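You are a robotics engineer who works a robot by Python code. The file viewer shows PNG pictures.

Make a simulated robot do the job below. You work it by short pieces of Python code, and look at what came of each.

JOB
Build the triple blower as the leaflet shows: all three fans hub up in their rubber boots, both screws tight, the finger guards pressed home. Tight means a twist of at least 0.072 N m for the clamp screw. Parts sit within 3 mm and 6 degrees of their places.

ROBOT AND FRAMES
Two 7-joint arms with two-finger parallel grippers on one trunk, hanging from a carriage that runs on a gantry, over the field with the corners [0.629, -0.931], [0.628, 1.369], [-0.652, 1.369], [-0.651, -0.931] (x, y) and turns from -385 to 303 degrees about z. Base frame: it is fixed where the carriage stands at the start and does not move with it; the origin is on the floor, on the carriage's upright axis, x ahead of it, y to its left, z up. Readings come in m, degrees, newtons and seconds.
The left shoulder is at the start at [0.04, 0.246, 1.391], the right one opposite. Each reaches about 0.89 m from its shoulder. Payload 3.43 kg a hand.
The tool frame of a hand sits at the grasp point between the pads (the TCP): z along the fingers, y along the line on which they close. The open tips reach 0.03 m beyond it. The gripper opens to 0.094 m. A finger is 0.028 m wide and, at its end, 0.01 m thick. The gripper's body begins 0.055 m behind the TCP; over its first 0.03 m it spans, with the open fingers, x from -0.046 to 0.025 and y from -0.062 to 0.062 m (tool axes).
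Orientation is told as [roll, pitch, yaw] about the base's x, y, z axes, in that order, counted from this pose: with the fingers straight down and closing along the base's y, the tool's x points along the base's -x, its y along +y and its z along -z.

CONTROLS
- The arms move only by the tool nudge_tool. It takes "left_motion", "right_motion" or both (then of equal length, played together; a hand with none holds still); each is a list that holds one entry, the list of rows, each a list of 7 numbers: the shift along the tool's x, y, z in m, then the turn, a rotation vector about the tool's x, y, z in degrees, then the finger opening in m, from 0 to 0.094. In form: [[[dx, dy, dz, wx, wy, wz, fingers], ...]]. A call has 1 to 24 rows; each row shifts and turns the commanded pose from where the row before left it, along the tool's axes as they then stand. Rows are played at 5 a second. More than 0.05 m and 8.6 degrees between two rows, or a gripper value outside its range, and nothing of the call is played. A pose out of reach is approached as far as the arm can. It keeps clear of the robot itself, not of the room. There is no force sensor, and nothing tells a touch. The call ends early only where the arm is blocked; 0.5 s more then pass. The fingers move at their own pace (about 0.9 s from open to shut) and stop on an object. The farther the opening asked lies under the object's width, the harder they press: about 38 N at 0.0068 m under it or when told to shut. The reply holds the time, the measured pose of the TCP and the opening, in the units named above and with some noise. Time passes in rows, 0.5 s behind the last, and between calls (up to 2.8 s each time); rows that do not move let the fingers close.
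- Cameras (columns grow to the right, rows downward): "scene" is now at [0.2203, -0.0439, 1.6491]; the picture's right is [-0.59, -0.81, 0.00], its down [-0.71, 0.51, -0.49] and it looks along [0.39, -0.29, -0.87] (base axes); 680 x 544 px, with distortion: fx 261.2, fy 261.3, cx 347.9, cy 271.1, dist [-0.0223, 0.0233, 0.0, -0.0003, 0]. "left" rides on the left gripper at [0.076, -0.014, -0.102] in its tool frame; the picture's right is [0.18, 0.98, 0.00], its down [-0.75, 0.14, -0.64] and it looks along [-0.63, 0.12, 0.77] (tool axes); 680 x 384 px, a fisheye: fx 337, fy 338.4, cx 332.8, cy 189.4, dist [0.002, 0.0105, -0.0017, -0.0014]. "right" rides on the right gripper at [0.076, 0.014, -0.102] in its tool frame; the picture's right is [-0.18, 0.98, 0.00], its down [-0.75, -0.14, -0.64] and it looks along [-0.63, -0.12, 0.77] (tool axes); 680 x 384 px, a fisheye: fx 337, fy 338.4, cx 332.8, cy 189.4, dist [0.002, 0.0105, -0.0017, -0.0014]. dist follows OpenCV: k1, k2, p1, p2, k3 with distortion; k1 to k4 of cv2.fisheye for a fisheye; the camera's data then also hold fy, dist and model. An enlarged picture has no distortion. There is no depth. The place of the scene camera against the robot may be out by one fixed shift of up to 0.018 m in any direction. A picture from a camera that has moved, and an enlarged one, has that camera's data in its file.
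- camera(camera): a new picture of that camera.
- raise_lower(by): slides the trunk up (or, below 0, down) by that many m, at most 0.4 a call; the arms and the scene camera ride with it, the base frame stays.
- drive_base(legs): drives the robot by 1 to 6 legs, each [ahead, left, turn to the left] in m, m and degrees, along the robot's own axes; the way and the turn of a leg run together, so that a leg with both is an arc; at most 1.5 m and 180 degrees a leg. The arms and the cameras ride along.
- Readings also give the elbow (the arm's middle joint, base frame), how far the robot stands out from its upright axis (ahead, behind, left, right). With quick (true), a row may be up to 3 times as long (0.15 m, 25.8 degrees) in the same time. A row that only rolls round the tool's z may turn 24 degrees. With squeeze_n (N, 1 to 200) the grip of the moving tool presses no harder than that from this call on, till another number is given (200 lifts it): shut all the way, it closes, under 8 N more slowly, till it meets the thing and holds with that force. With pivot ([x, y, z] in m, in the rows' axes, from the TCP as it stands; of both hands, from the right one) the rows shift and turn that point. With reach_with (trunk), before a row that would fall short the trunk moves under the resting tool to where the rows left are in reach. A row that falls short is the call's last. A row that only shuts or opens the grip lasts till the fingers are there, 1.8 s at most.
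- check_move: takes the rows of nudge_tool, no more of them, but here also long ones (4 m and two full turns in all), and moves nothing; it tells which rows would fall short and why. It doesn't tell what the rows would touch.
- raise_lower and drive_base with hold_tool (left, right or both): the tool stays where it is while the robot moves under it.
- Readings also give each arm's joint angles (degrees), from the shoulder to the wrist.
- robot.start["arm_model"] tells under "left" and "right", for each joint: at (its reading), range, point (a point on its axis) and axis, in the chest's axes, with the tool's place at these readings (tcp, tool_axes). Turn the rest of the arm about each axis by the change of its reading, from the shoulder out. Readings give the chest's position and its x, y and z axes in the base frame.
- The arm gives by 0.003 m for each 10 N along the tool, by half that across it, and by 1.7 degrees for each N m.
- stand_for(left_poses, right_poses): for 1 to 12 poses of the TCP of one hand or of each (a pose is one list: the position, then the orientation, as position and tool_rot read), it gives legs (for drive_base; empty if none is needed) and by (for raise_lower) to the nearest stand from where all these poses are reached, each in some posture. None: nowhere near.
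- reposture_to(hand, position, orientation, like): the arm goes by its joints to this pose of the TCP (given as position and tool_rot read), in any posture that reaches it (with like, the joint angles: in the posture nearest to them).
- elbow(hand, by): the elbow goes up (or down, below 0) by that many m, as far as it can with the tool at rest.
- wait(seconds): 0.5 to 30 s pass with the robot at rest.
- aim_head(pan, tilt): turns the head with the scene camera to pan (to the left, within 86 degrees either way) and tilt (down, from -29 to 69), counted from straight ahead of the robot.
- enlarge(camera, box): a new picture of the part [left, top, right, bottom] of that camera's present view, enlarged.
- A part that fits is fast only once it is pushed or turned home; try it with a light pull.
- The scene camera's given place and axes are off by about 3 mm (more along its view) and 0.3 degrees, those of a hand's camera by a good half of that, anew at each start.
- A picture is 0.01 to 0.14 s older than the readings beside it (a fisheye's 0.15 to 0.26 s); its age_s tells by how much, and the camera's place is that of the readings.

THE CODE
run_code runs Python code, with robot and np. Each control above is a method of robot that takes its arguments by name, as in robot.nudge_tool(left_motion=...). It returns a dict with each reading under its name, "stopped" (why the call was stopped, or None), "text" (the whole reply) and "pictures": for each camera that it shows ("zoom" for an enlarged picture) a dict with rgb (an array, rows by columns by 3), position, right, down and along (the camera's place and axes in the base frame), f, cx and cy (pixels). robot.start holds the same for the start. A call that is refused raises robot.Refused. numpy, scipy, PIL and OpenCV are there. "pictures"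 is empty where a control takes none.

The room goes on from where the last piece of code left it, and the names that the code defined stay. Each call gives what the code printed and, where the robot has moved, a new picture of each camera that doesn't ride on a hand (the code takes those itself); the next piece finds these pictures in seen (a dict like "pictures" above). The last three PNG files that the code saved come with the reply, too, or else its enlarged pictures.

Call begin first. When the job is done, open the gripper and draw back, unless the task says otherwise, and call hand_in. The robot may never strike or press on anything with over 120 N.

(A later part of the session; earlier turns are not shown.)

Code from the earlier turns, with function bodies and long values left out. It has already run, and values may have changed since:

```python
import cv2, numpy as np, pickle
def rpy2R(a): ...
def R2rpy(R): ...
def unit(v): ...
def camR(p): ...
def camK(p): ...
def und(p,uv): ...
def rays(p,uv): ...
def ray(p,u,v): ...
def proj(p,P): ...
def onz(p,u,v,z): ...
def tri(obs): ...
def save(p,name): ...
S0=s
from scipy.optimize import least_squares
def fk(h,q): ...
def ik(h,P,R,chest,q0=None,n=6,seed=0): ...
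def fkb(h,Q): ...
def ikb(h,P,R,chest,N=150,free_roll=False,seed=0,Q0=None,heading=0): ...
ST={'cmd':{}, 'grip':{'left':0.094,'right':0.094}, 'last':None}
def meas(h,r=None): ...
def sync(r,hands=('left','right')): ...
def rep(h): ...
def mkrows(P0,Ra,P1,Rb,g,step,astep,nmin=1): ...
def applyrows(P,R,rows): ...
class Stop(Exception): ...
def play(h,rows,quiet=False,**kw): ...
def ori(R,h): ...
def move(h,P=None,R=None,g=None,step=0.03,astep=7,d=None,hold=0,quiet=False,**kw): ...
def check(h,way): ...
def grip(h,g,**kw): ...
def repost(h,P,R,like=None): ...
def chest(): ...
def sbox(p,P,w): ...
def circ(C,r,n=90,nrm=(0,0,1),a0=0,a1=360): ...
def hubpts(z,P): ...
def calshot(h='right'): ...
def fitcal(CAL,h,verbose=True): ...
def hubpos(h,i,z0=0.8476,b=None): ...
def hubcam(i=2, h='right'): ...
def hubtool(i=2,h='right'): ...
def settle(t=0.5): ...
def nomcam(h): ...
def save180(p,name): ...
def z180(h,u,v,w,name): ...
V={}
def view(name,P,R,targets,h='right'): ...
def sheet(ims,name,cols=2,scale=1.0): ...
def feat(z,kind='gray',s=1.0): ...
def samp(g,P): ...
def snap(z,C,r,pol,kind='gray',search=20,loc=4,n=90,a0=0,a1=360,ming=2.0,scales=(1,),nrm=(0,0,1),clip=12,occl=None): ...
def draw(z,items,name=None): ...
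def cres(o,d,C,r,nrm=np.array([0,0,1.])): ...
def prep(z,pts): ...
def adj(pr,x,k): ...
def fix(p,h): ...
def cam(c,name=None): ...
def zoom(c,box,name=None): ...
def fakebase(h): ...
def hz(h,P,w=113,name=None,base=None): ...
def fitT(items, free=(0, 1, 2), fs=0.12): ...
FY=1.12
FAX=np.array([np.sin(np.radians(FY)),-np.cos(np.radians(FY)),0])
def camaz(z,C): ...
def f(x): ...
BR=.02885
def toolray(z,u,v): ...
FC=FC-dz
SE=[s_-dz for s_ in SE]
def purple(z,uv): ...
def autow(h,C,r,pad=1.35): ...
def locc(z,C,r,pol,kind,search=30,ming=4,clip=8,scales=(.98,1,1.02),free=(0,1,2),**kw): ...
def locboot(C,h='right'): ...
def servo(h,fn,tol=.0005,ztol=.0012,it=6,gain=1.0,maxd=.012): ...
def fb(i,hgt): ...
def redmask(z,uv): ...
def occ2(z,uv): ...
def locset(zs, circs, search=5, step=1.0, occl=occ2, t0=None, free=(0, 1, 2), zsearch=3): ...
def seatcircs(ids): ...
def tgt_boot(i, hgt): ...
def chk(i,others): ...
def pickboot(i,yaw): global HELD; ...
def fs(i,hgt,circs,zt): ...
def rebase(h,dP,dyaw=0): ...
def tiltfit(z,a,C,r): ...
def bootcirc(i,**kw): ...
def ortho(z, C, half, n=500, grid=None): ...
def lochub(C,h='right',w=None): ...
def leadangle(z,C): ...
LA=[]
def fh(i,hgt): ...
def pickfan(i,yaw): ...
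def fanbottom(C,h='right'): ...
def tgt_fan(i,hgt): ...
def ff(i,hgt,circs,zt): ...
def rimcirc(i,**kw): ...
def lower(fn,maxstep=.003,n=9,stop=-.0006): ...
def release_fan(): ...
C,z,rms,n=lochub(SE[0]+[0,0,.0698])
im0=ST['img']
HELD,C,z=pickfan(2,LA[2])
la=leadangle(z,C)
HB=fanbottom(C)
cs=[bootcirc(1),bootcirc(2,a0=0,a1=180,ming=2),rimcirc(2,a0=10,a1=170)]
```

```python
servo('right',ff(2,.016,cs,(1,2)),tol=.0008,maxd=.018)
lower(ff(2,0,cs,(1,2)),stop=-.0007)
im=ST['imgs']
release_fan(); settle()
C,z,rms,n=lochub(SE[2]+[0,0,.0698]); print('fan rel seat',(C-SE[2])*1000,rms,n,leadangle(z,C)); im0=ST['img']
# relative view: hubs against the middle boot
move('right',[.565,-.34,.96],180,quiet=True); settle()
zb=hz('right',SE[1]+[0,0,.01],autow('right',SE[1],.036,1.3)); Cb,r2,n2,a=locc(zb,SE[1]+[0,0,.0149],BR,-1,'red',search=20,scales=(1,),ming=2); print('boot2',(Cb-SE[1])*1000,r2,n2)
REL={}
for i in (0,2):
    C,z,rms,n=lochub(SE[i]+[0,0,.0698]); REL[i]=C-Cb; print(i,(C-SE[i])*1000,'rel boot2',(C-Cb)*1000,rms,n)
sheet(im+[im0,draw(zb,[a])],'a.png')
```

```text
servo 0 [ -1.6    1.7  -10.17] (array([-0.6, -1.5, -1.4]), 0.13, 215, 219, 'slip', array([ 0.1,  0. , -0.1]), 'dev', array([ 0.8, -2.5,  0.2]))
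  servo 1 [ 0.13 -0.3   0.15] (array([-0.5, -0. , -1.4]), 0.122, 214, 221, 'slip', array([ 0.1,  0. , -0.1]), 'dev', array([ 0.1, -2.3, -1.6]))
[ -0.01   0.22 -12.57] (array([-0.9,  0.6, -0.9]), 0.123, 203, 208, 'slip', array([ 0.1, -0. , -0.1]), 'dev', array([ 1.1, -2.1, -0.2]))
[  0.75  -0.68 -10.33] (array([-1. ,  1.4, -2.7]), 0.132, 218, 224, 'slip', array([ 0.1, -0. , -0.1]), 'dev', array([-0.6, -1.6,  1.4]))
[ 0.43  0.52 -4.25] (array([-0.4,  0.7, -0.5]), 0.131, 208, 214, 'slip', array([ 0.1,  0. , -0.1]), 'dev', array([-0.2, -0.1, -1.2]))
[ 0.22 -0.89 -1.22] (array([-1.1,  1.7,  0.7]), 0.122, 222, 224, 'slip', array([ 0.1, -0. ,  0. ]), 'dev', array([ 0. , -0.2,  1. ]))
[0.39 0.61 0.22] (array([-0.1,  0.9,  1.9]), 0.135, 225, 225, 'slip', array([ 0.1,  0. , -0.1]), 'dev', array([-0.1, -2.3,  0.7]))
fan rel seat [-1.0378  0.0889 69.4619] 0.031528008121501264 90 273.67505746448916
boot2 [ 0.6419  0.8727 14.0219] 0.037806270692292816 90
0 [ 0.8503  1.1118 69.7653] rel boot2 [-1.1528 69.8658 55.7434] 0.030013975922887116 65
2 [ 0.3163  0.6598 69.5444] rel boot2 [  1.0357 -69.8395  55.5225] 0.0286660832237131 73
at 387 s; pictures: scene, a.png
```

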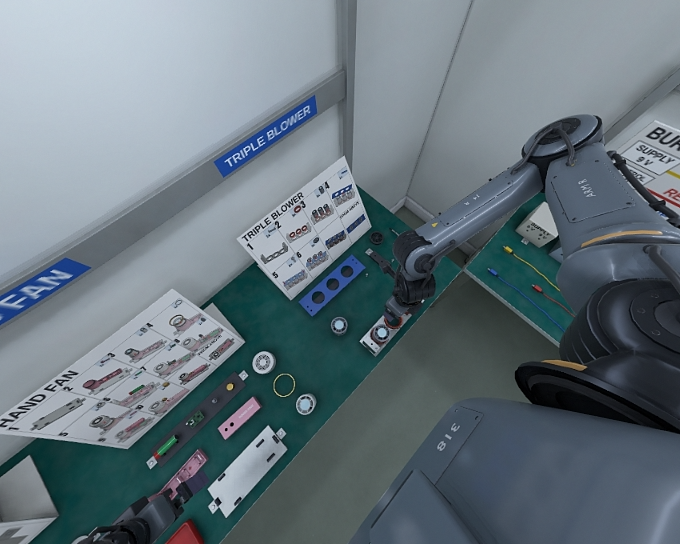

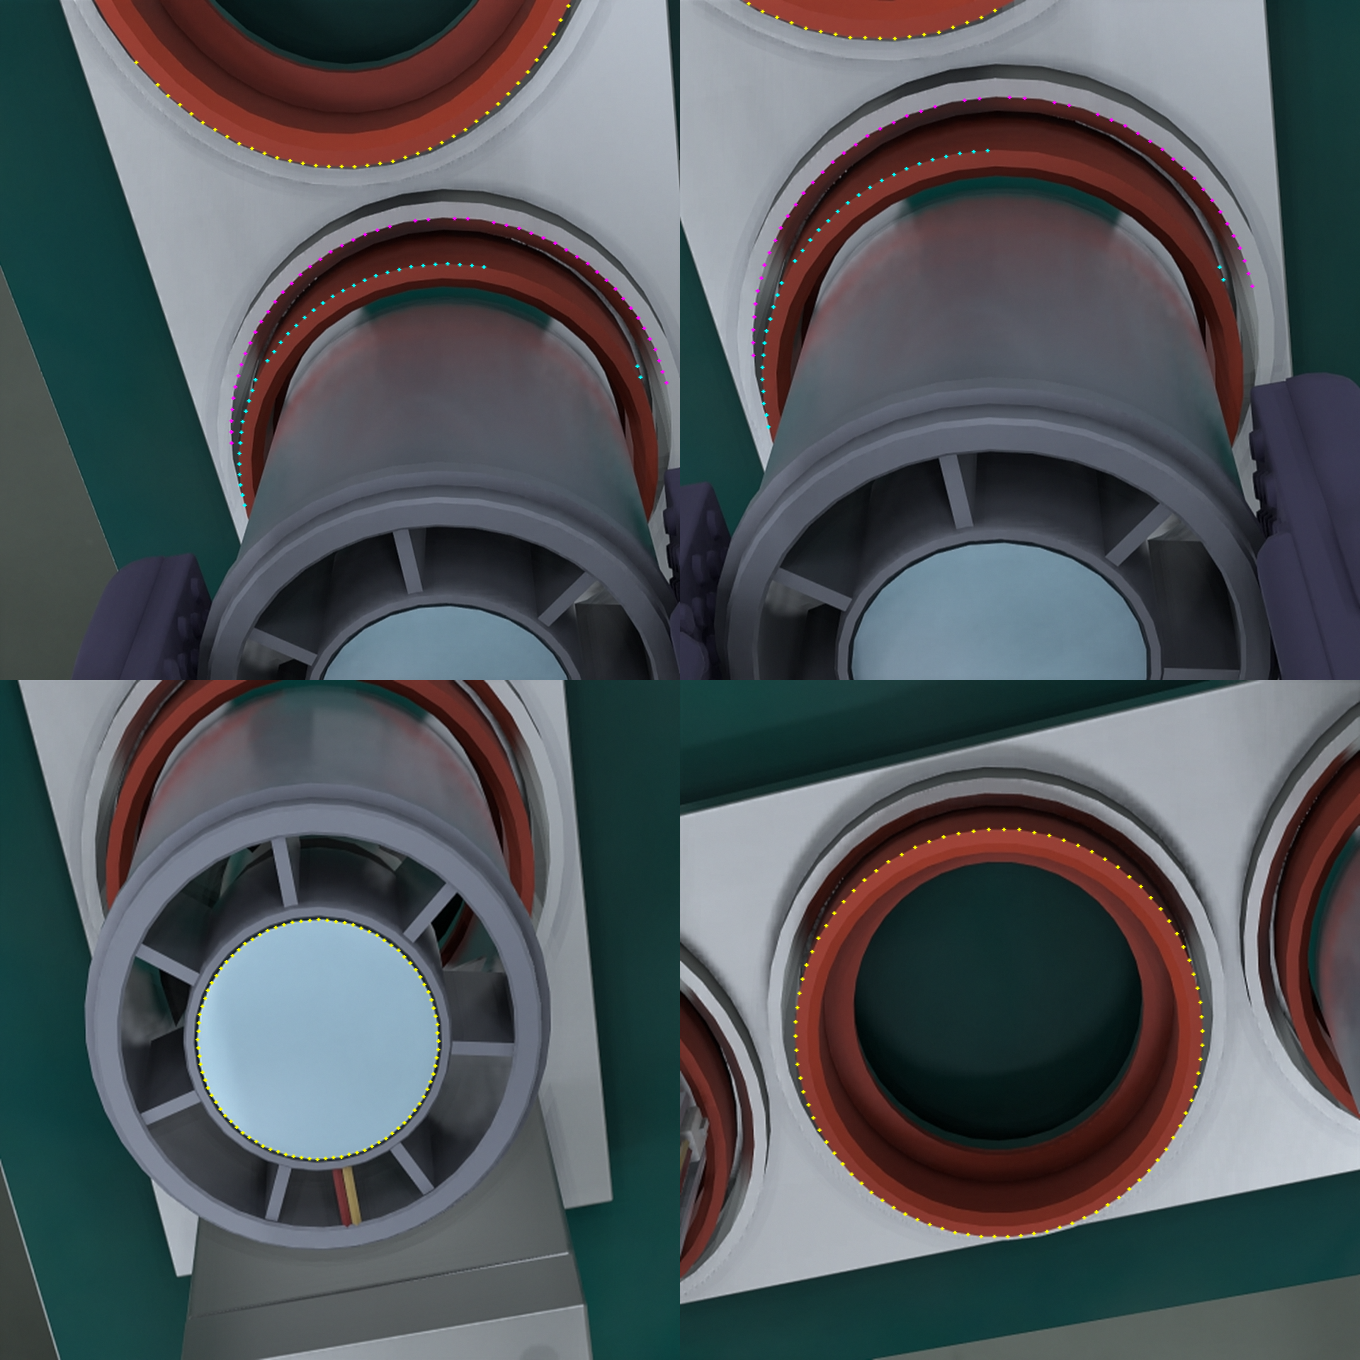

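```python
move('right',[.62,-.22,.97],150,quiet=True)
HELD,C,z=pickfan(0,LA[0]); la=leadangle(z,C); HB=fanbottom(C); print(HB*1000)
move('right',d=[0,0,.10],quiet=True)
move('right',[.61,-.30,1.0],200,quiet=True)
move('right',[.58,-.34,1.0],LA[0]+(270+FY-la),quiet=True)
move('right',tgt_fan(1,.10)-ST['cmd']['right'][1]@HB,quiet=True)
move('right',tgt_fan(1,.026)-ST['cmd']['right'][1]@HB); settle()
cs=[bootcirc(1,a0=0,a1=180,ming=2),rimcirc(1,a0=0,a1=55),rimcirc(1,a0=125,a1=180)]
print(ff(1,.016,cs,(1,))()); sheet(ST['imgs']+[ST['img']],'a.png')
```

```text
servo 0 [ 0.69  0.58 -2.81] (0.032, 90, np.float64(128.3))
  servo 0 [-1.18  1.39  0.69] (0.033, 90, np.float64(128.2))
  servo 1 [ 0.77 -0.77  0.69] (0.039, 90, np.float64(128.2))
  servo 2 [ 0.08 -0.1   0.58] (0.037, 90, np.float64(128.3))
right t396.1 pos [ 0.6624 -0.1946  0.8566] rpy [0.0, 0.1, 128.3] w 0.0517 dev mm [ 1.1 -1.7  0.2] deg [-0.1 -0.1 -0.2] q [  57   28 -107   94  -58  -31   23] 
right t397.2 pos [ 0.6621 -0.1949  0.8873] rpy [0.0, 0.1, 128.3] w 0.0517 dev mm [ 0.8 -2.   0.9] deg [-0.1 -0.1 -0.2] q [  59   29 -106   99  -63  -31   27] 
in tool [-0.03   -0.3818  9.3247] 0.049904784728829595 90 lead 128.13979166647587
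bottom offset [-0.0001 -0.2599  0.    ] 0.06073068887743467 50
[ 0.0921 -0.1972 76.5249]
right t406.0 pos [ 0.5489 -0.3434  0.898 ] rpy [-0.1, -0.2, -88.8] w 0.0517 dev mm [-0.6 -3.   0.8] deg [-0.2  0.1 -0.2] q [  63   57 -124  120  -43  -38 -130] 
(array([ 0.0019,  0.0018, -0.0114]), (array([-1. ,  0.1, -0.2]), 0.09, 81, 83, 'slip', array([ 0.1,  0. , -0.2]), 'dev', array([-0.6, -2.5,  0.5])))
at 406 s; pictures: scene, a.png
```

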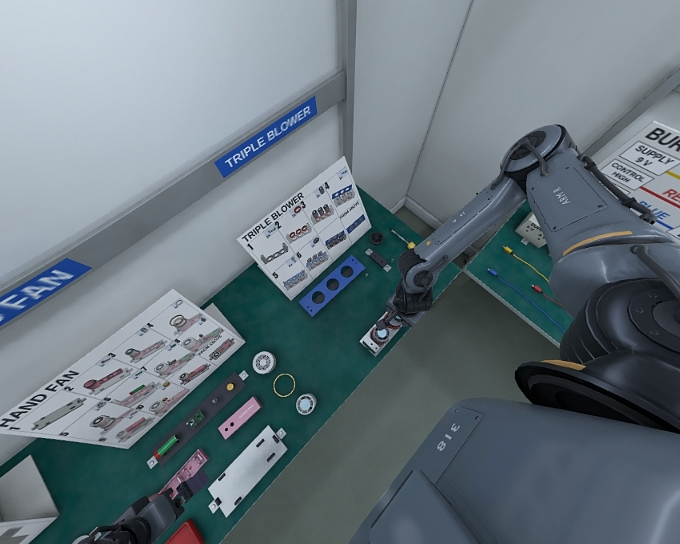

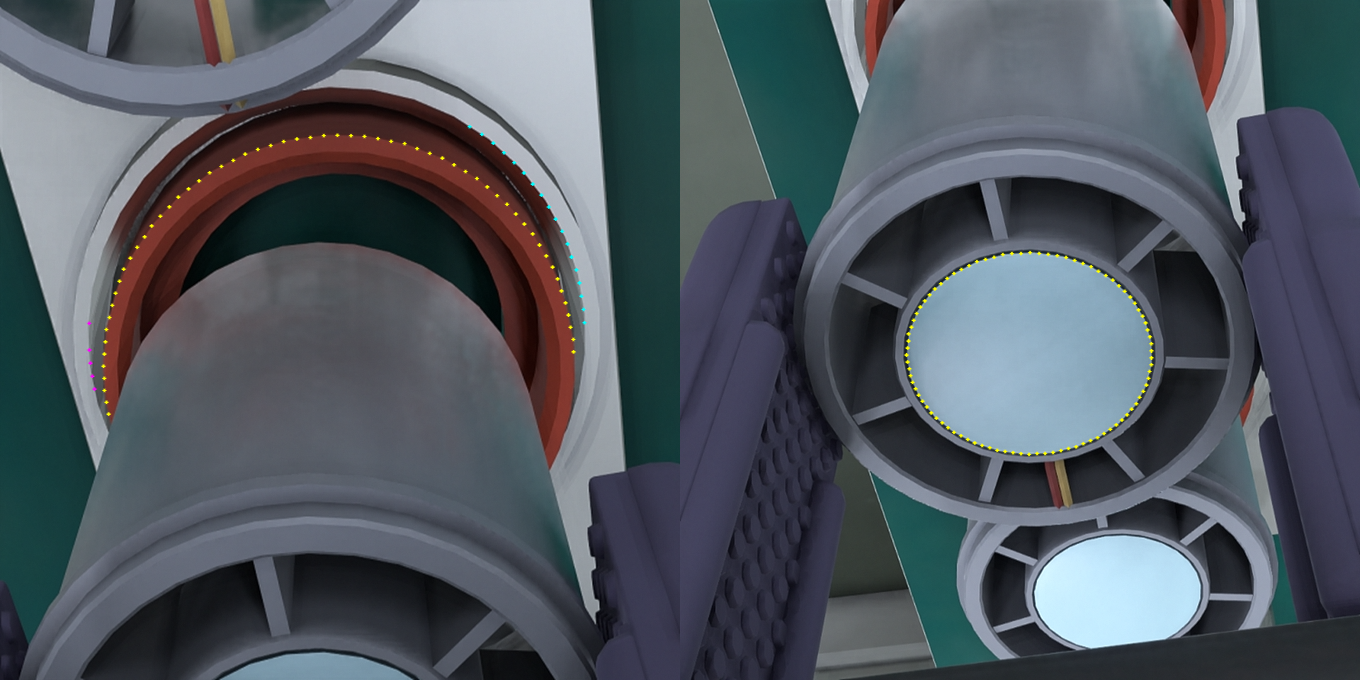

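```python
cs=[bootcirc(1,a0=0,a1=180,ming=2)]
servo('right',ff(1,.016,cs,(1,)),tol=.0008,maxd=.018)
lower(ff(1,0,cs,(1,)),stop=-.0009)
im=ST['imgs']
release_fan()
move('right',[.565,-.34,.97],180,quiet=True,g=.094); settle()
HUBF=[]
for i in range(3):
    C,z,rms,n=lochub(SE[i]+[0,0,.0698]); HUBF.append(C); print(i,(C-SE[i])*1000,rms,n,leadangle(z,C))
sheet(im+[hz('right',FC+[0,0,.06],380)],'a.png')
```

```text
servo 0 [  1.87   1.91 -11.59] (array([-1.1,  0.3, -0.4]), 0.045, 60, 60, 'slip', array([ 0.1,  0. , -0.2]), 'dev', array([-1.4, -2.9,  0.8]))
  servo 1 [-1.15 -0.93 -0.11] (array([-0.6,  0.7, -0.6]), 0.05, 57, 57, 'slip', array([ 0.1,  0. , -0.2]), 'dev', array([-0.7, -0.2,  1. ]))
  servo 2 [-0.16  0.28  0.21] (array([ 0.3,  1.2, -0.8]), 0.047, 58, 58, 'slip', array([ 0.2,  0.1, -0.3]), 'dev', array([-0.1, -1.6,  0.7]))
[ -0.31   0.3  -12.6 ] (array([-0.1,  0.3, -0.3]), 0.052, 53, 53, 'slip', array([ 0.1,  0.1, -0.2]), 'dev', array([-0.6, -2.1, -0.1]))
[-0.78  0.05 -9.66] (array([-0.5, -0.3, -0.3]), 0.052, 51, 51, 'slip', array([ 0.1,  0. , -0.2]), 'dev', array([ 0.9, -2.4, -0. ]))
[-0.19 -0.52 -7.04] (array([-0.4,  0.5, -0.9]), 0.053, 50, 50, 'slip', array([ 0.2,  0.1, -0.3]), 'dev', array([1.3, 0.1, 0.3]))
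[ 0.03  0.48 -3.23] (array([-0. ,  0.3,  0. ]), 0.053, 50, 50, 'slip', array([ 0.1,  0. , -0.2]), 'dev', array([ 0.3, -1.7, -0.2]))
[0.19 0.66 0.08] (array([ 1. , -1.3, -0.8]), 0.048, 53, 53, 'slip', array([ 0.2,  0.1, -0.4]), 'dev', array([-0.8, -3.3,  0.3]))
0 [ 0.4879  0.9651 69.9984] 0.027828465198516474 90 270.3864301674115
1 [-0.1335 -0.786  69.7666] 0.02963749296067743 90 270.6853980276263
2 [-0.0351  0.5257 70.1668] 0.0266531185298887 73 270.60182626631774
at 422 s; pictures: scene, a.png
```

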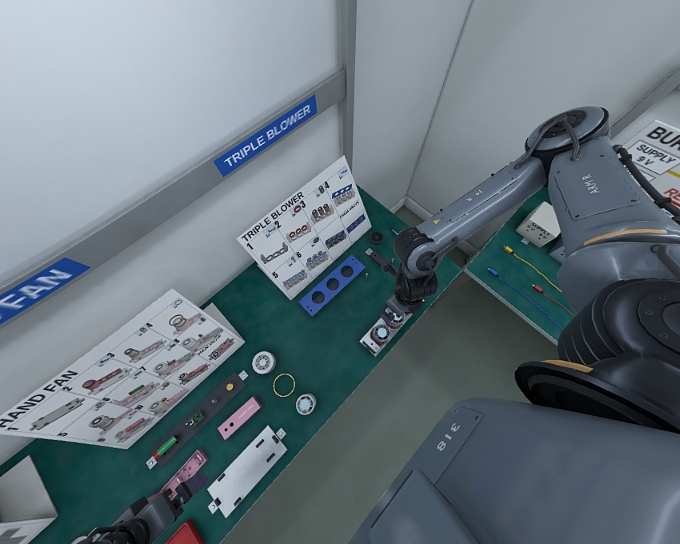

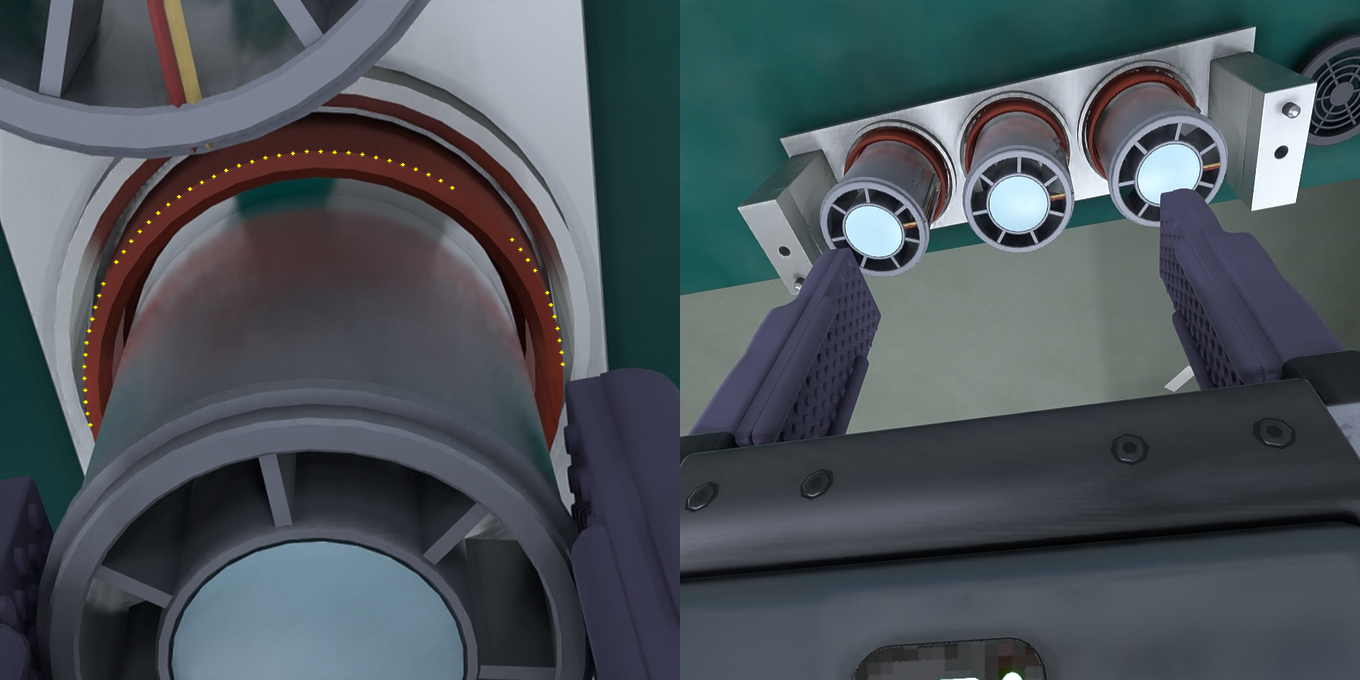

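```python
PT={'h1':([.7845,-.2176,.797],130),'h2':([.7827,-.2862,.797],130),'h3':([.7804,-.3559,.797],130),'eL':([.785,-.17,.797],113),'eR':([.779,-.403,.797],113)}
move('right',[.66,-.30,.96],90,quiet=True)
v=view('p1',[.745,-.287,.90],0,PT)
v=view('p2',[.74,-.20,.88],0,PT)
v=view('p3',[.74,-.38,.88],0,PT)
v=view('p4',[.765,-.30,.90],88,PT); rep('right')
sheet([V[k]['b'] for k in ('p1','p2','p3','p4')],'a.png')
sheet([V['p1']['h2'],V['p2']['eL'],V['p3']['eR'],V['p4']['h2']],'b.png')
```

```text
right t436.3 pos [ 0.765  -0.3017  0.8989] rpy [-0.1, -0.1, 88.0] w 0.0937 dev mm [ 0.  -1.7 -1.1] deg [ 0.1 -0.1 -0. ] q [  67   38 -107   87  -58  -17   49]
at 436 s; pictures: scene, a.png, b.png
```

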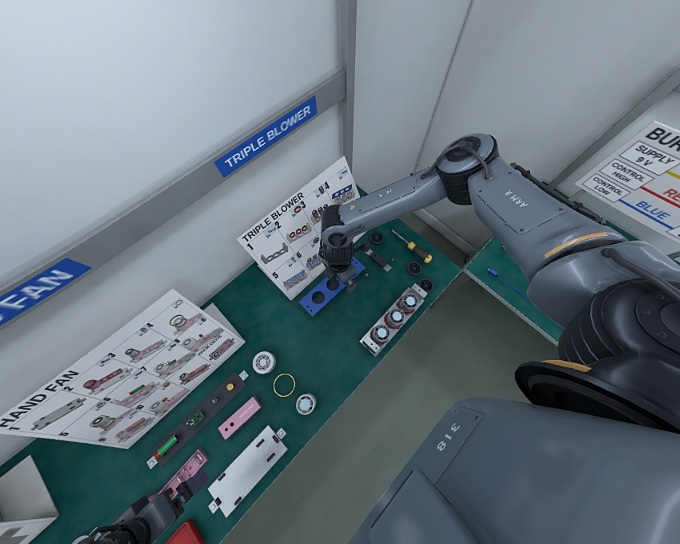

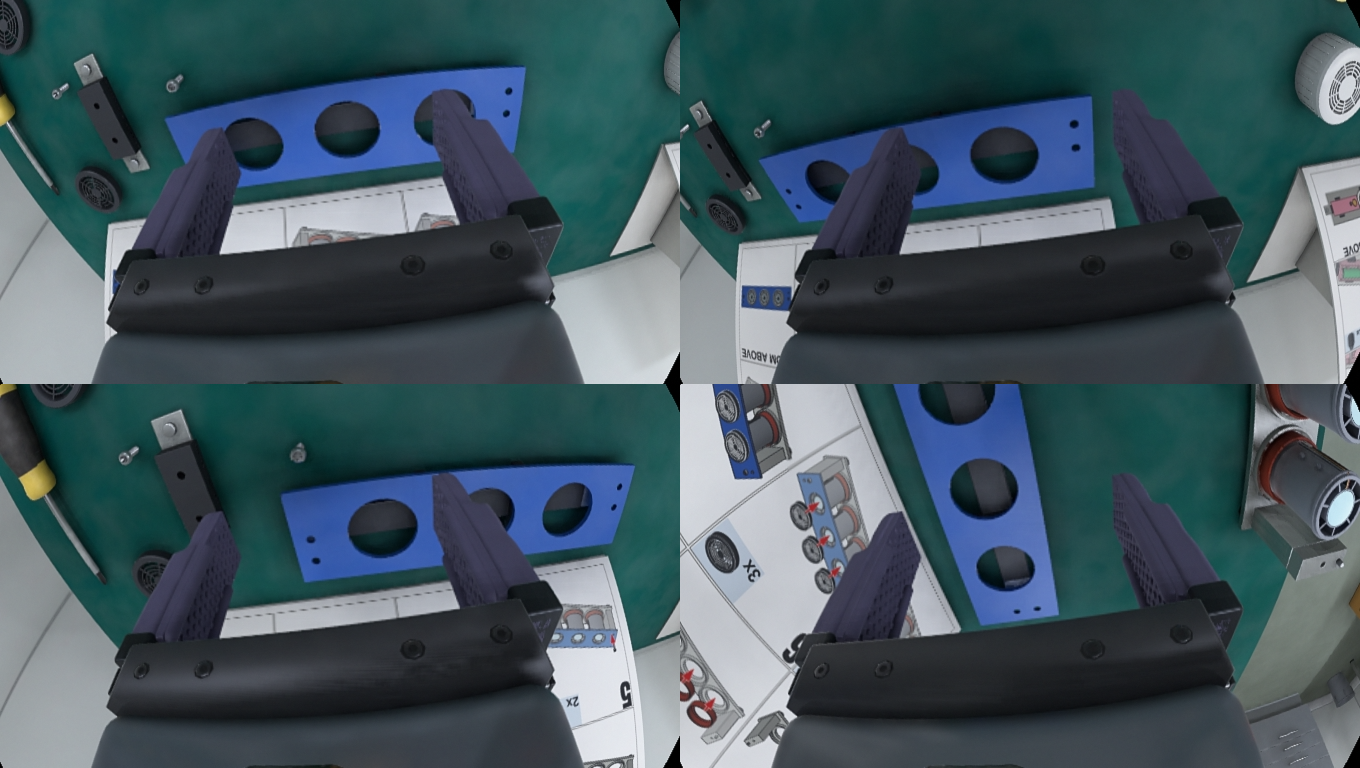

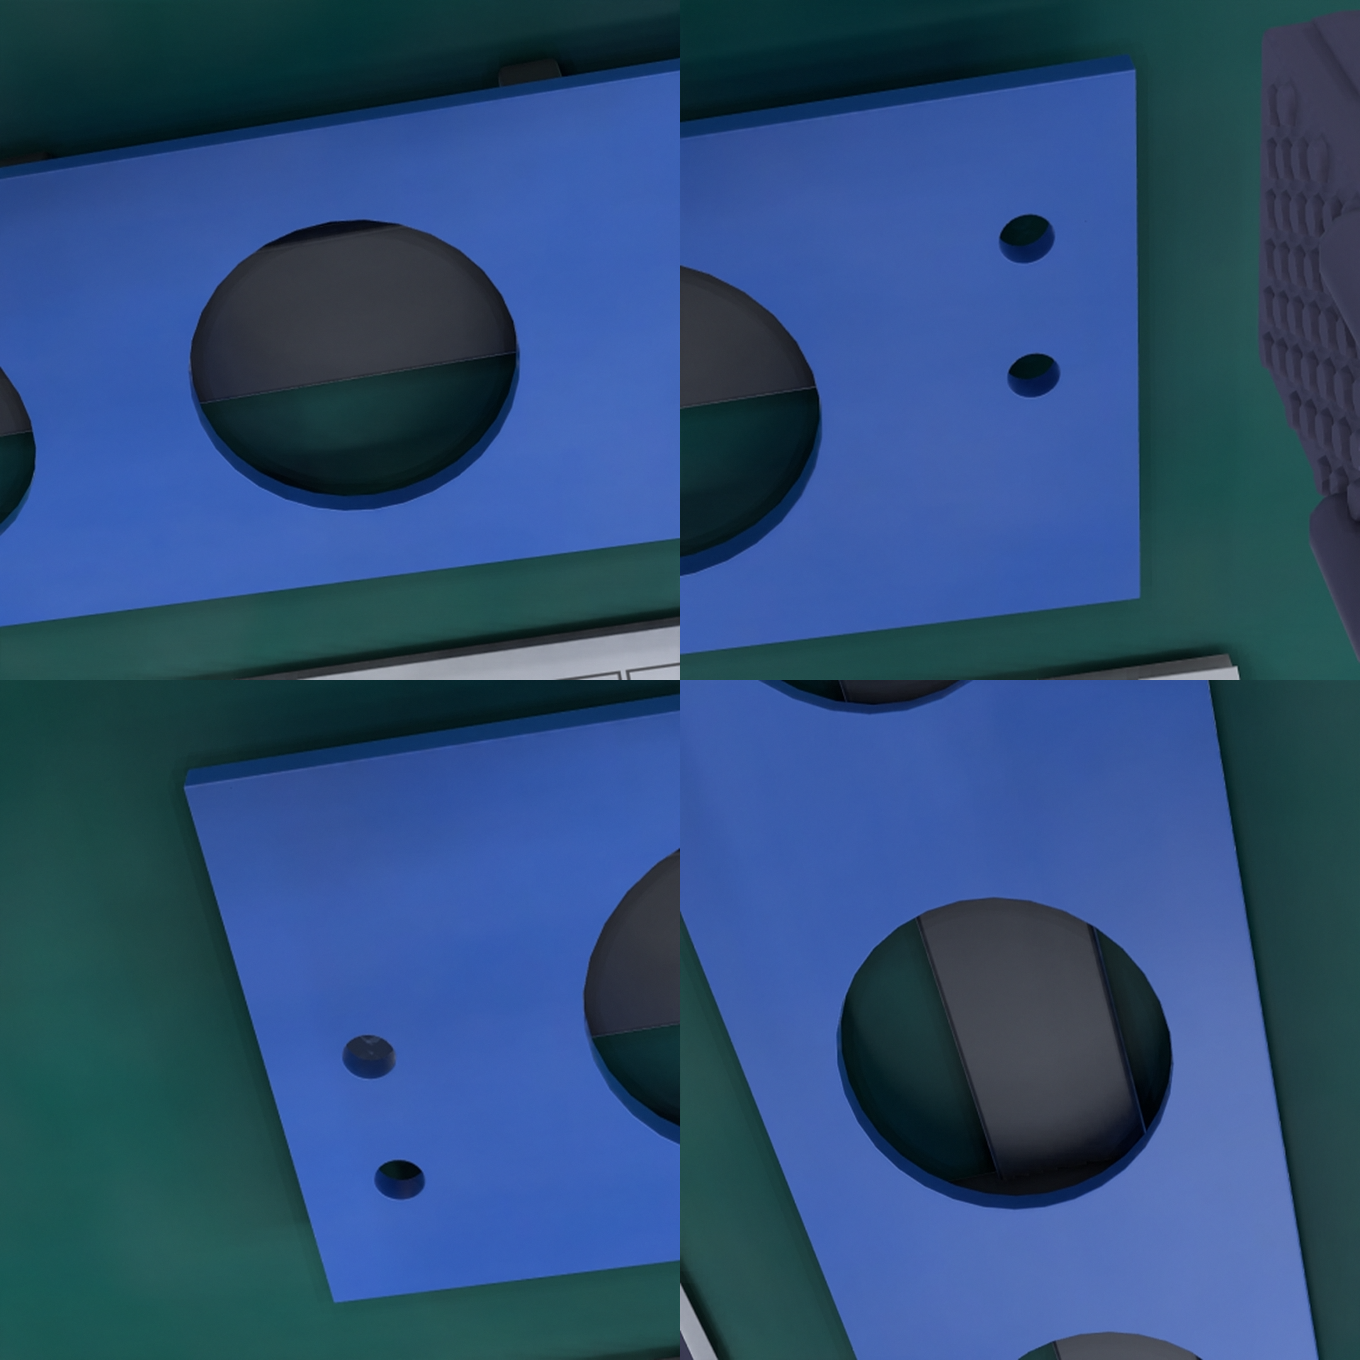

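```python
print('sL',tri([(V['p2']['eL'],353.5,375),(V['p1']['b'],506.5,113.5),(V['p4']['b'],337,228)]))
print('pL',tri([(V['p2']['eL'],347,238.5),(V['p1']['b'],508.5,91),(V['p4']['b'],357.5,224.5)]))
print('h2',tri([(V['p1']['h2'],355,365),(V['p4']['h2'],325,373)]))
def axes(yw): yw=np.radians(yw); return np.array([np.sin(yw),-np.cos(yw),0]),np.array([np.cos(yw),np.sin(yw),0])
def platecircs(C,yw,pitch=.0697,R=.0225,L=.1175,off=.018,rs=.003,rp=.0031):
    ax,sx=axes(yw); return [(C+ax*pitch*(i-1),R) for i in range(3)]+[(C-ax*L,rs),(C-ax*L-sx*off,rp),(C+ax*L,rs),(C+ax*L+sx*off,rp)]
PC=np.array([.7835,-.2855,.7975]); PY=-1.7
O=[];ims=[]
for vn in ('p1','p2','p3','p4'):
    for k,z in V[vn].items():
        if k=='b': continue
        ids={'h1':[0],'h2':[1],'h3':[2],'eL':[3,4],'eR':[5,6]}[k]; pp=[]
        for j in ids:
            C,r_=platecircs(PC,PY)[j]; a=snap(z,C,r_,1,'b',search=40 if j<3 else 30,scales=(.94,.97,1,1.03) if j<3 else (.95,1,1.05),ming=7,clip=15,n=90 if j<3 else 30)
            if len(a)>(60 if j<3 else 24): O.append((vn,j,z,a)); pp.append(a)
        ims.append(draw(z,pp))
sheet(ims,'a.png',cols=5,scale=.5); print([(o[0],o[1],len(o[3])) for o in O])
vn_=['p1','p2','p3','p4']
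def f(x):
    cs=platecircs(x[:3]/1000,x[3],*(x[4:10]/1000))
    out=[cres(z['position']+x[10+3*vn_.index(vn):13+3*vn_.index(vn)]/1000,rays(z,a),*cs[j])*1000/.3 for vn,j,z,a in O]
    return np.concatenate(out+[x[10:]/.7])
s=least_squares(f,np.r_[PC*1000,PY,69.7,22.5,117.5,18,3,3.1,np.zeros(12)],loss='soft_l1'); print(s.x, np.std(s.fun)*.3)
```

```text
sL (array([ 0.7888, -0.1662,  0.7969]), array([0.0003, 0.0005, 0.0005]))
pL (array([ 0.7707, -0.1659,  0.7965]), array([0.0002, 0.0004, 0.0002]))
h2 (array([ 0.7871, -0.2839,  0.7929]), array([0.0001, 0.0001]))
[('p1', 0, 63), ('p1', 1, 85), ('p1', 2, 70), ('p1', 3, 30), ('p1', 4, 30), ('p2', 0, 90), ('p2', 3, 30), ('p2', 4, 30), ('p2', 5, 30), ('p2', 6, 30), ('p3', 0, 90), ('p3', 2, 88), ('p3', 3, 30), ('p3', 4, 30), ('p3', 5, 30), ('p3', 6, 30), ('p4', 0, 90), ('p4', 1, 90), ('p4', 3, 30), ('p4', 4, 30)]
[ 785.9909 -284.1112  797.5864   -1.0537   69.7927   23.0744  117.6733   17.9632    2.9877    2.9819    0.051    -0.0447    0.2593   -0.2008
    0.0478    0.0303    1.0042   -0.6133   -0.0104   -0.5493    0.6061   -0.2837] 0.10351256083955383
at 436 s; pictures: a.png
```

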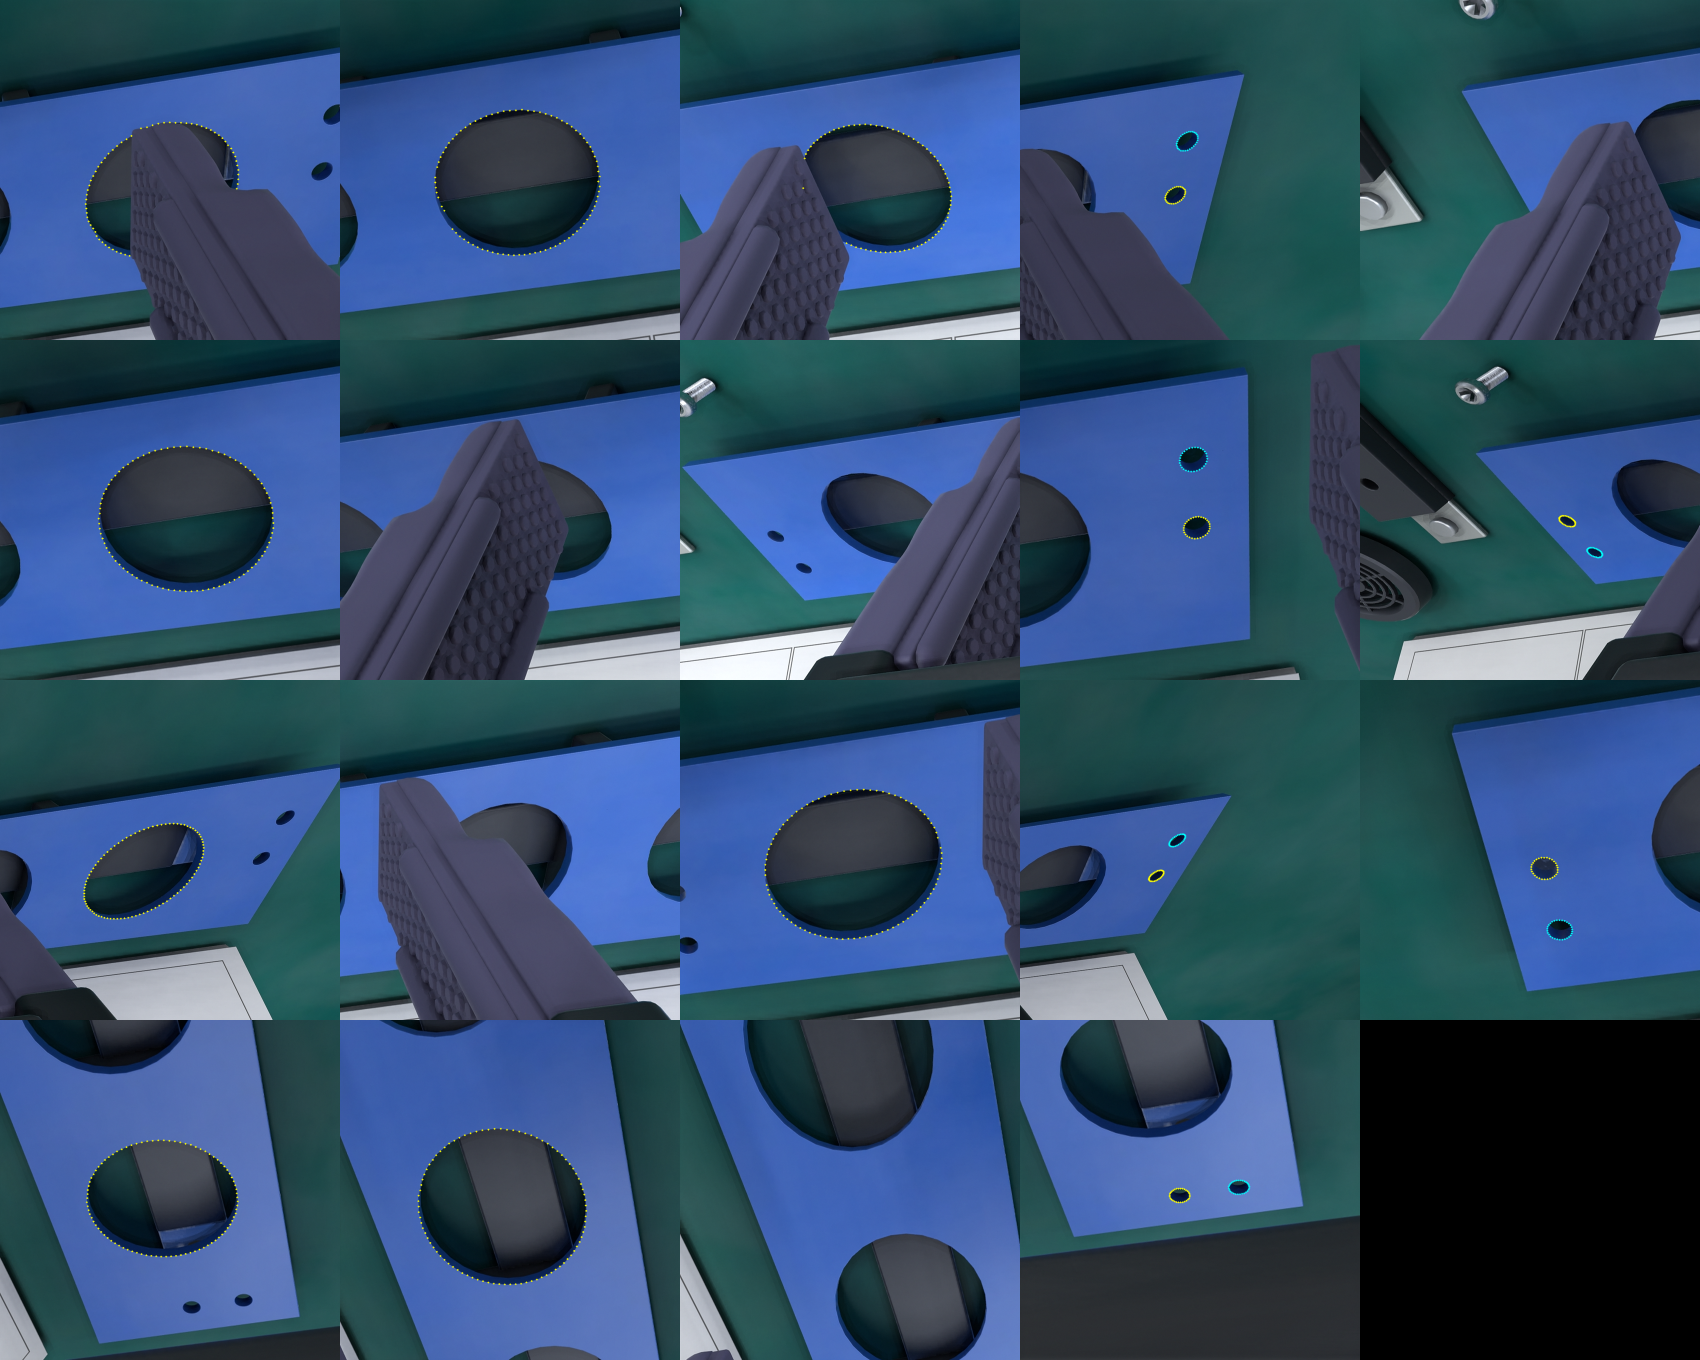

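```python
PC=np.array([.78599,-.28411,.7977]); PY=-1.054; PDIM=dict(pitch=.06968,R=.02304,L=.11752,off=.01794,rs=.00298,rp=.00298)
ax,sx=axes(PY); z=V['p2']['eL']
for uv in ((455,70),(460,598)):
    X=onz(z,*uv,PC[2])-PC; print(X@ax*1000,X@sx*1000)
X=onz(z,455,70,PC[2]); o,d=ray(z,450,56); s_=((X-o)@sx)/(d@sx); print('bottom',o+d*s_)
z=V['p1']['h2']
for uv in ((500,68),(555,60),(0,160),(45,155)):
    X=onz(z,*uv,.78)-PC; print('cross piece foot',X@ax*1000,X@sx*1000)
print('leaflet foot',onz(V['p2']['eL'],548,655,.78))
S2=cam('scene'); print('leaflet top corners',tri([(S0,233,179),(S2,237,240)]),tri([(S0,338,134),(S2,344,158)]))
```

```text
-129.4050554716911 -35.716044727176296
-129.57154102845564 35.91135388100027
bottom [ 0.7527 -0.154   0.7943]
cross piece foot -24.868595501708956 -33.00728682814114
cross piece foot -32.18609012642406 -32.87991877305094
cross piece foot 44.61280553301187 -31.524209772282244
cross piece foot 38.264440031503746 -31.203856120756924
leaflet foot [ 0.8528 -0.1402  0.78  ]
leaflet top corners (array([ 0.9862, -0.1408,  1.0561]), array([0.0014, 0.0014])) (array([ 0.9863, -0.5561,  1.0511]), array([0.0007, 0.0007]))
at 436 s; pictures: none, as the robot has not moved
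```

```python
PH=[FC-FAX*.11752+[0,0,.07008],FC+FAX*.11752+[0,0,.07008]]
def locposthole(i,h='right',C=None,r=.0029):
    C=PH[i] if C is None else C
    z=hz(h,C,70); a=snap(z,C,r,1,'gray',search=45,scales=(.9,.95,1,1.05,1.1),ming=4,clip=15,n=48)
    d=rays(z,a); X=z['position']+d*((C[2]-z['position'][2])/d[:,2])[:,None]
    s=least_squares(lambda x:(np.linalg.norm(X[:,:2]*1000-x[:2],axis=1)-x[2]),np.r_[X[:,:2].mean(0)*1000,r*1000],loss='cauchy',f_scale=.05)
    return np.r_[s.x[:2]/1000,C[2]],s.x[2],z,a
move('right',[.70,-.32,.98],45,quiet=True)
RES=[]
for P,yw in (([.55,-.345,.99],0),([.555,-.335,.99],180)):
    if yw==180: move('right',[.56,-.34,.99],90,quiet=True)
    move('right',P,yw,quiet=True); settle(); Hs=[lochub(SE[i]+[0,0,.0698])[0] for i in range(3)]
    tz=np.mean([H[2] for H in Hs])-(FC[2]+.0698); ims=[]; Hh=[]
    for i in range(2):
        C,r_,z,a=locposthole(i,C=PH[i]+[0,0,tz]); Hh.append(C); ims.append(draw(z,[a])); print('hole',i,(C-PH[i])*1000,r_,len(a))
    c=(Hh[0]+Hh[1])/2; dd=Hh[1]-Hh[0]; yw_=np.degrees(np.arctan2(dd[0],-dd[1])); print('len',np.linalg.norm(dd)*1000,'yaw',yw_,'tz',tz*1000)
    for i in range(3): print('  hub',i,(Hs[i]-c-FAX*.06968*(i-1))*1000)
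    RES.append([Hs[i]-c for i in range(3)])
sheet(ims,'a.png')
```

```text
hole 0 [-0.8913  0.4182 -0.0575] 2.8985316911860632 48
hole 1 [-0.2428  0.6028 -0.0575] 2.7819103345367053 48
len 234.8690355103478 yaw 1.2790448708069397 tz -0.05749111939434837
  hub 0 [-0.1087  0.1696 -0.3619]
  hub 1 [-0.6395 -1.6087 -0.3757]
  hub 2 [-0.6587 -0.1798 -0.1023]
hole 0 [-0.8686 -0.4015  0.0679] 2.8296450344288373 48
hole 1 [-0.6712 -0.2397  0.0679] 2.8991160773561426 48
len 234.88218407767025 yaw 1.1688999155789856 tz 0.06794250400432578
  hub 0 [ 0.3265  0.1917 -0.4213]
  hub 1 [-0.2575 -1.6546 -0.2077]
  hub 2 [-0.2986 -0.3034 -0.211 ]
at 447 s; pictures: scene, a.png
```

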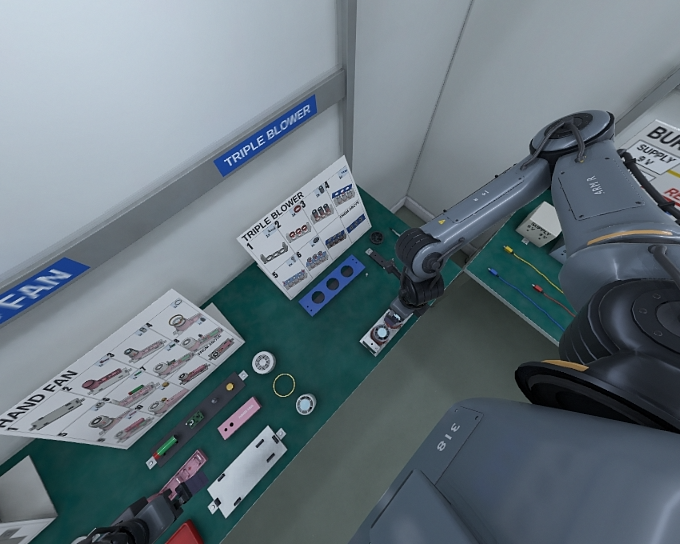

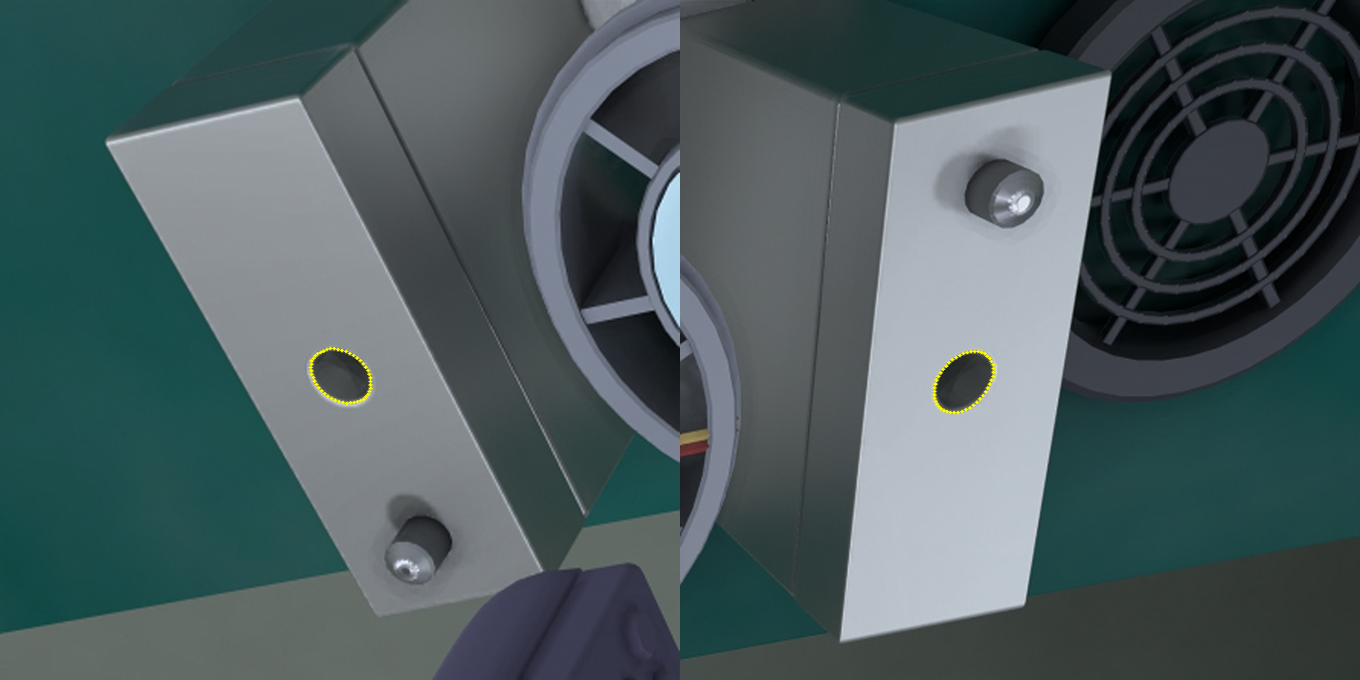

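```python
HUB=[FC+r_ for r_ in np.mean(RES,0)]
move('right',HUB[1]+[0,0,.10],270+FY,g=.072,quiet=True)
move('right',HUB[1]+[0,0,.045],quiet=True)
d=servo('right',fh(1,.043),tol=.001,ztol=.004)
move('right',d=d+[0,0,-.025],step=.01,quiet=True)
servo('right',fh(1,.018),tol=.0006,ztol=.002)
def relhub():
    settle(); C1=lochub(HUB[1])[0]; C2,z,rms,n=lochub(HUB[2]); return (C1-C2+FAX*.06968)*1000,rms,n
print('before',relhub())
grip('right',0.0,squeeze_n=12,quiet=True); print('gripped',relhub())
move('right',d=[0,0,.001],quiet=True)
for k in range(3):
    e=relhub()[0]; print(e)
    if abs(e[1])<.5: break
    move('right',d=[0,-e[1]/1000*.8,0],quiet=True)
move('right',d=[0,0,-.001],quiet=True); grip('right',.072,quiet=True); print('after',relhub())
move('right',d=[0,0,.04],step=.012,quiet=True)
save(ST['img'],'a.png')
```

```text
Traceback (most recent call last):
  File "code64", line 5, in <module>
    d=servo('right',fh(1,.043),tol=.001,ztol=.004)
  File "code52", line 7, in fn
    C,z,rms,n=lochub(HUB[i]); return C+[0,0,hgt]-z['tcp'],(round(rms,3),n,round(leadangle(z,C),1))
              ~~~~~~^^^^^^^^
ValueError: need at least one array to concatenate
at 451 s; pictures: scene, 1171_zoom.png
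```

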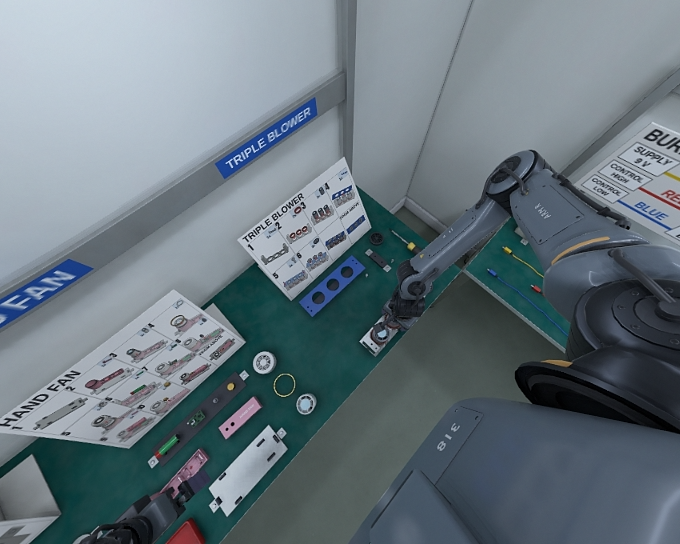

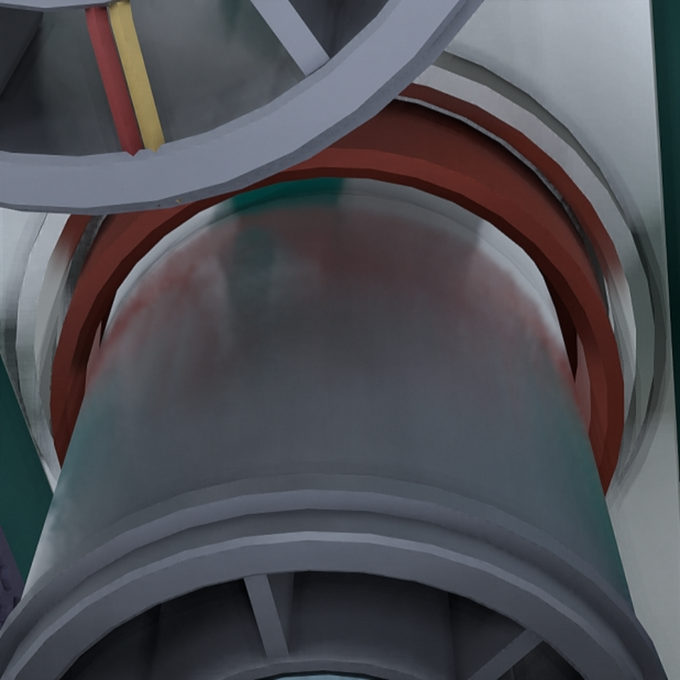

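```python
rep('right')
HUB=[FC+[0,0,.07008]+r_ for r_ in np.mean(RES,0)]; print(HUB)
move('right',HUB[1]+[0,0,.045],step=.015)
def relhub():
    settle(); C1=lochub(HUB[1])[0]; C2,z,rms,n=lochub(HUB[2]); return (C1-C2+FAX*.06968)*1000,rms,n
print('now',relhub(),'earlier',(HUB[1]-HUB[2]+FAX*.06968)*1000)
cam('right','a.png');
```

```text
right t451.4 pos [ 0.5496 -0.3439  0.8373] rpy [0.0, -0.1, -89.2] w 0.0718 dev mm [ 0.8 -2.   0.5] deg [-0.1 -0.  -0.3] q [  54   52 -122  108  -34  -37 -138] 
[array([ 0.548 , -0.2704,  0.8618]), array([ 0.5488, -0.3419,  0.8619]), array([ 0.5502, -0.4102,  0.862 ])]
right t452.9 pos [ 0.5485 -0.3417  0.9067] rpy [0.0, -0.1, -89.2] w 0.0718 dev mm [-0.3  0.2 -0.2] deg [-0.1 -0.  -0.3] q [  62   58 -121  121  -45  -39 -130] 
now (array([ 0.0664, -1.2302,  0.1907]), 0.030282269836091738, 90) earlier [ 0.0301 -1.39   -0.1351]
at 453 s; pictures: scene, a.png
```

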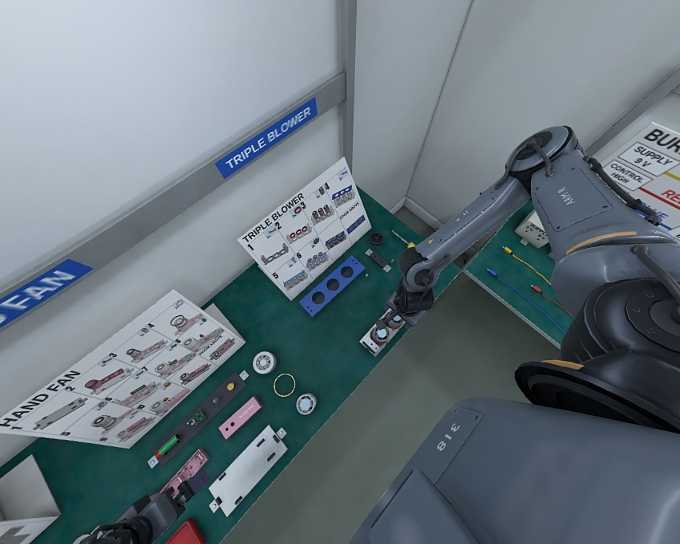

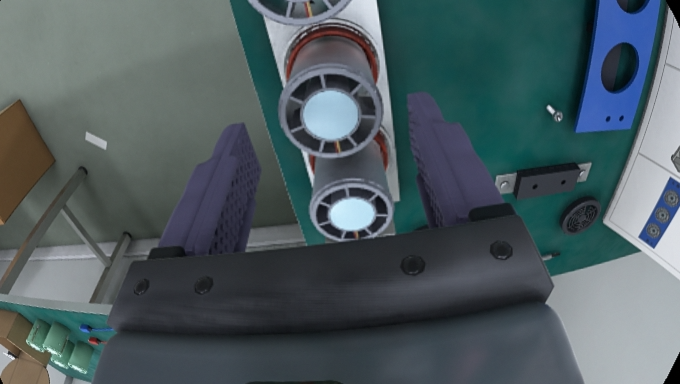

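```python
d=servo('right',fh(1,.044),tol=.001,ztol=.004)
move('right',d=d+[0,0,-.024],step=.01,quiet=True)
servo('right',fh(1,.020),tol=.0006,ztol=.002)
grip('right',0.0,squeeze_n=12,quiet=True)
move('right',d=[0,0.0015,.001],quiet=True); move('right',d=[0,0,-.001],quiet=True)
grip('right',.072,quiet=True); move('right',d=[0,0,.025],step=.012,quiet=True); print('after',relhub())
cam('right','a.png');
```

```text
servo 0 [ 0.37  0.71 -1.98] (0.026, 90, np.float64(271.0))
  servo 0 [ 0.41  1.39 -0.13] (0.031, 90, np.float64(271.0))
  servo 1 [-1.17 -0.09  0.55] (0.03, 90, np.float64(271.0))
  servo 2 [0.55 0.27 0.79] (0.03, 90, np.float64(271.0))
  servo 3 [-0.28  0.85  0.56] (0.028, 90, np.float64(271.0))
  servo 4 [-0.22 -0.46  0.59] (0.029, 90, np.float64(271.1))
after (array([ 0.2064,  0.0276, -0.0347]), 0.02816595096375263, 90)
at 464 s; pictures: scene, a.png
```

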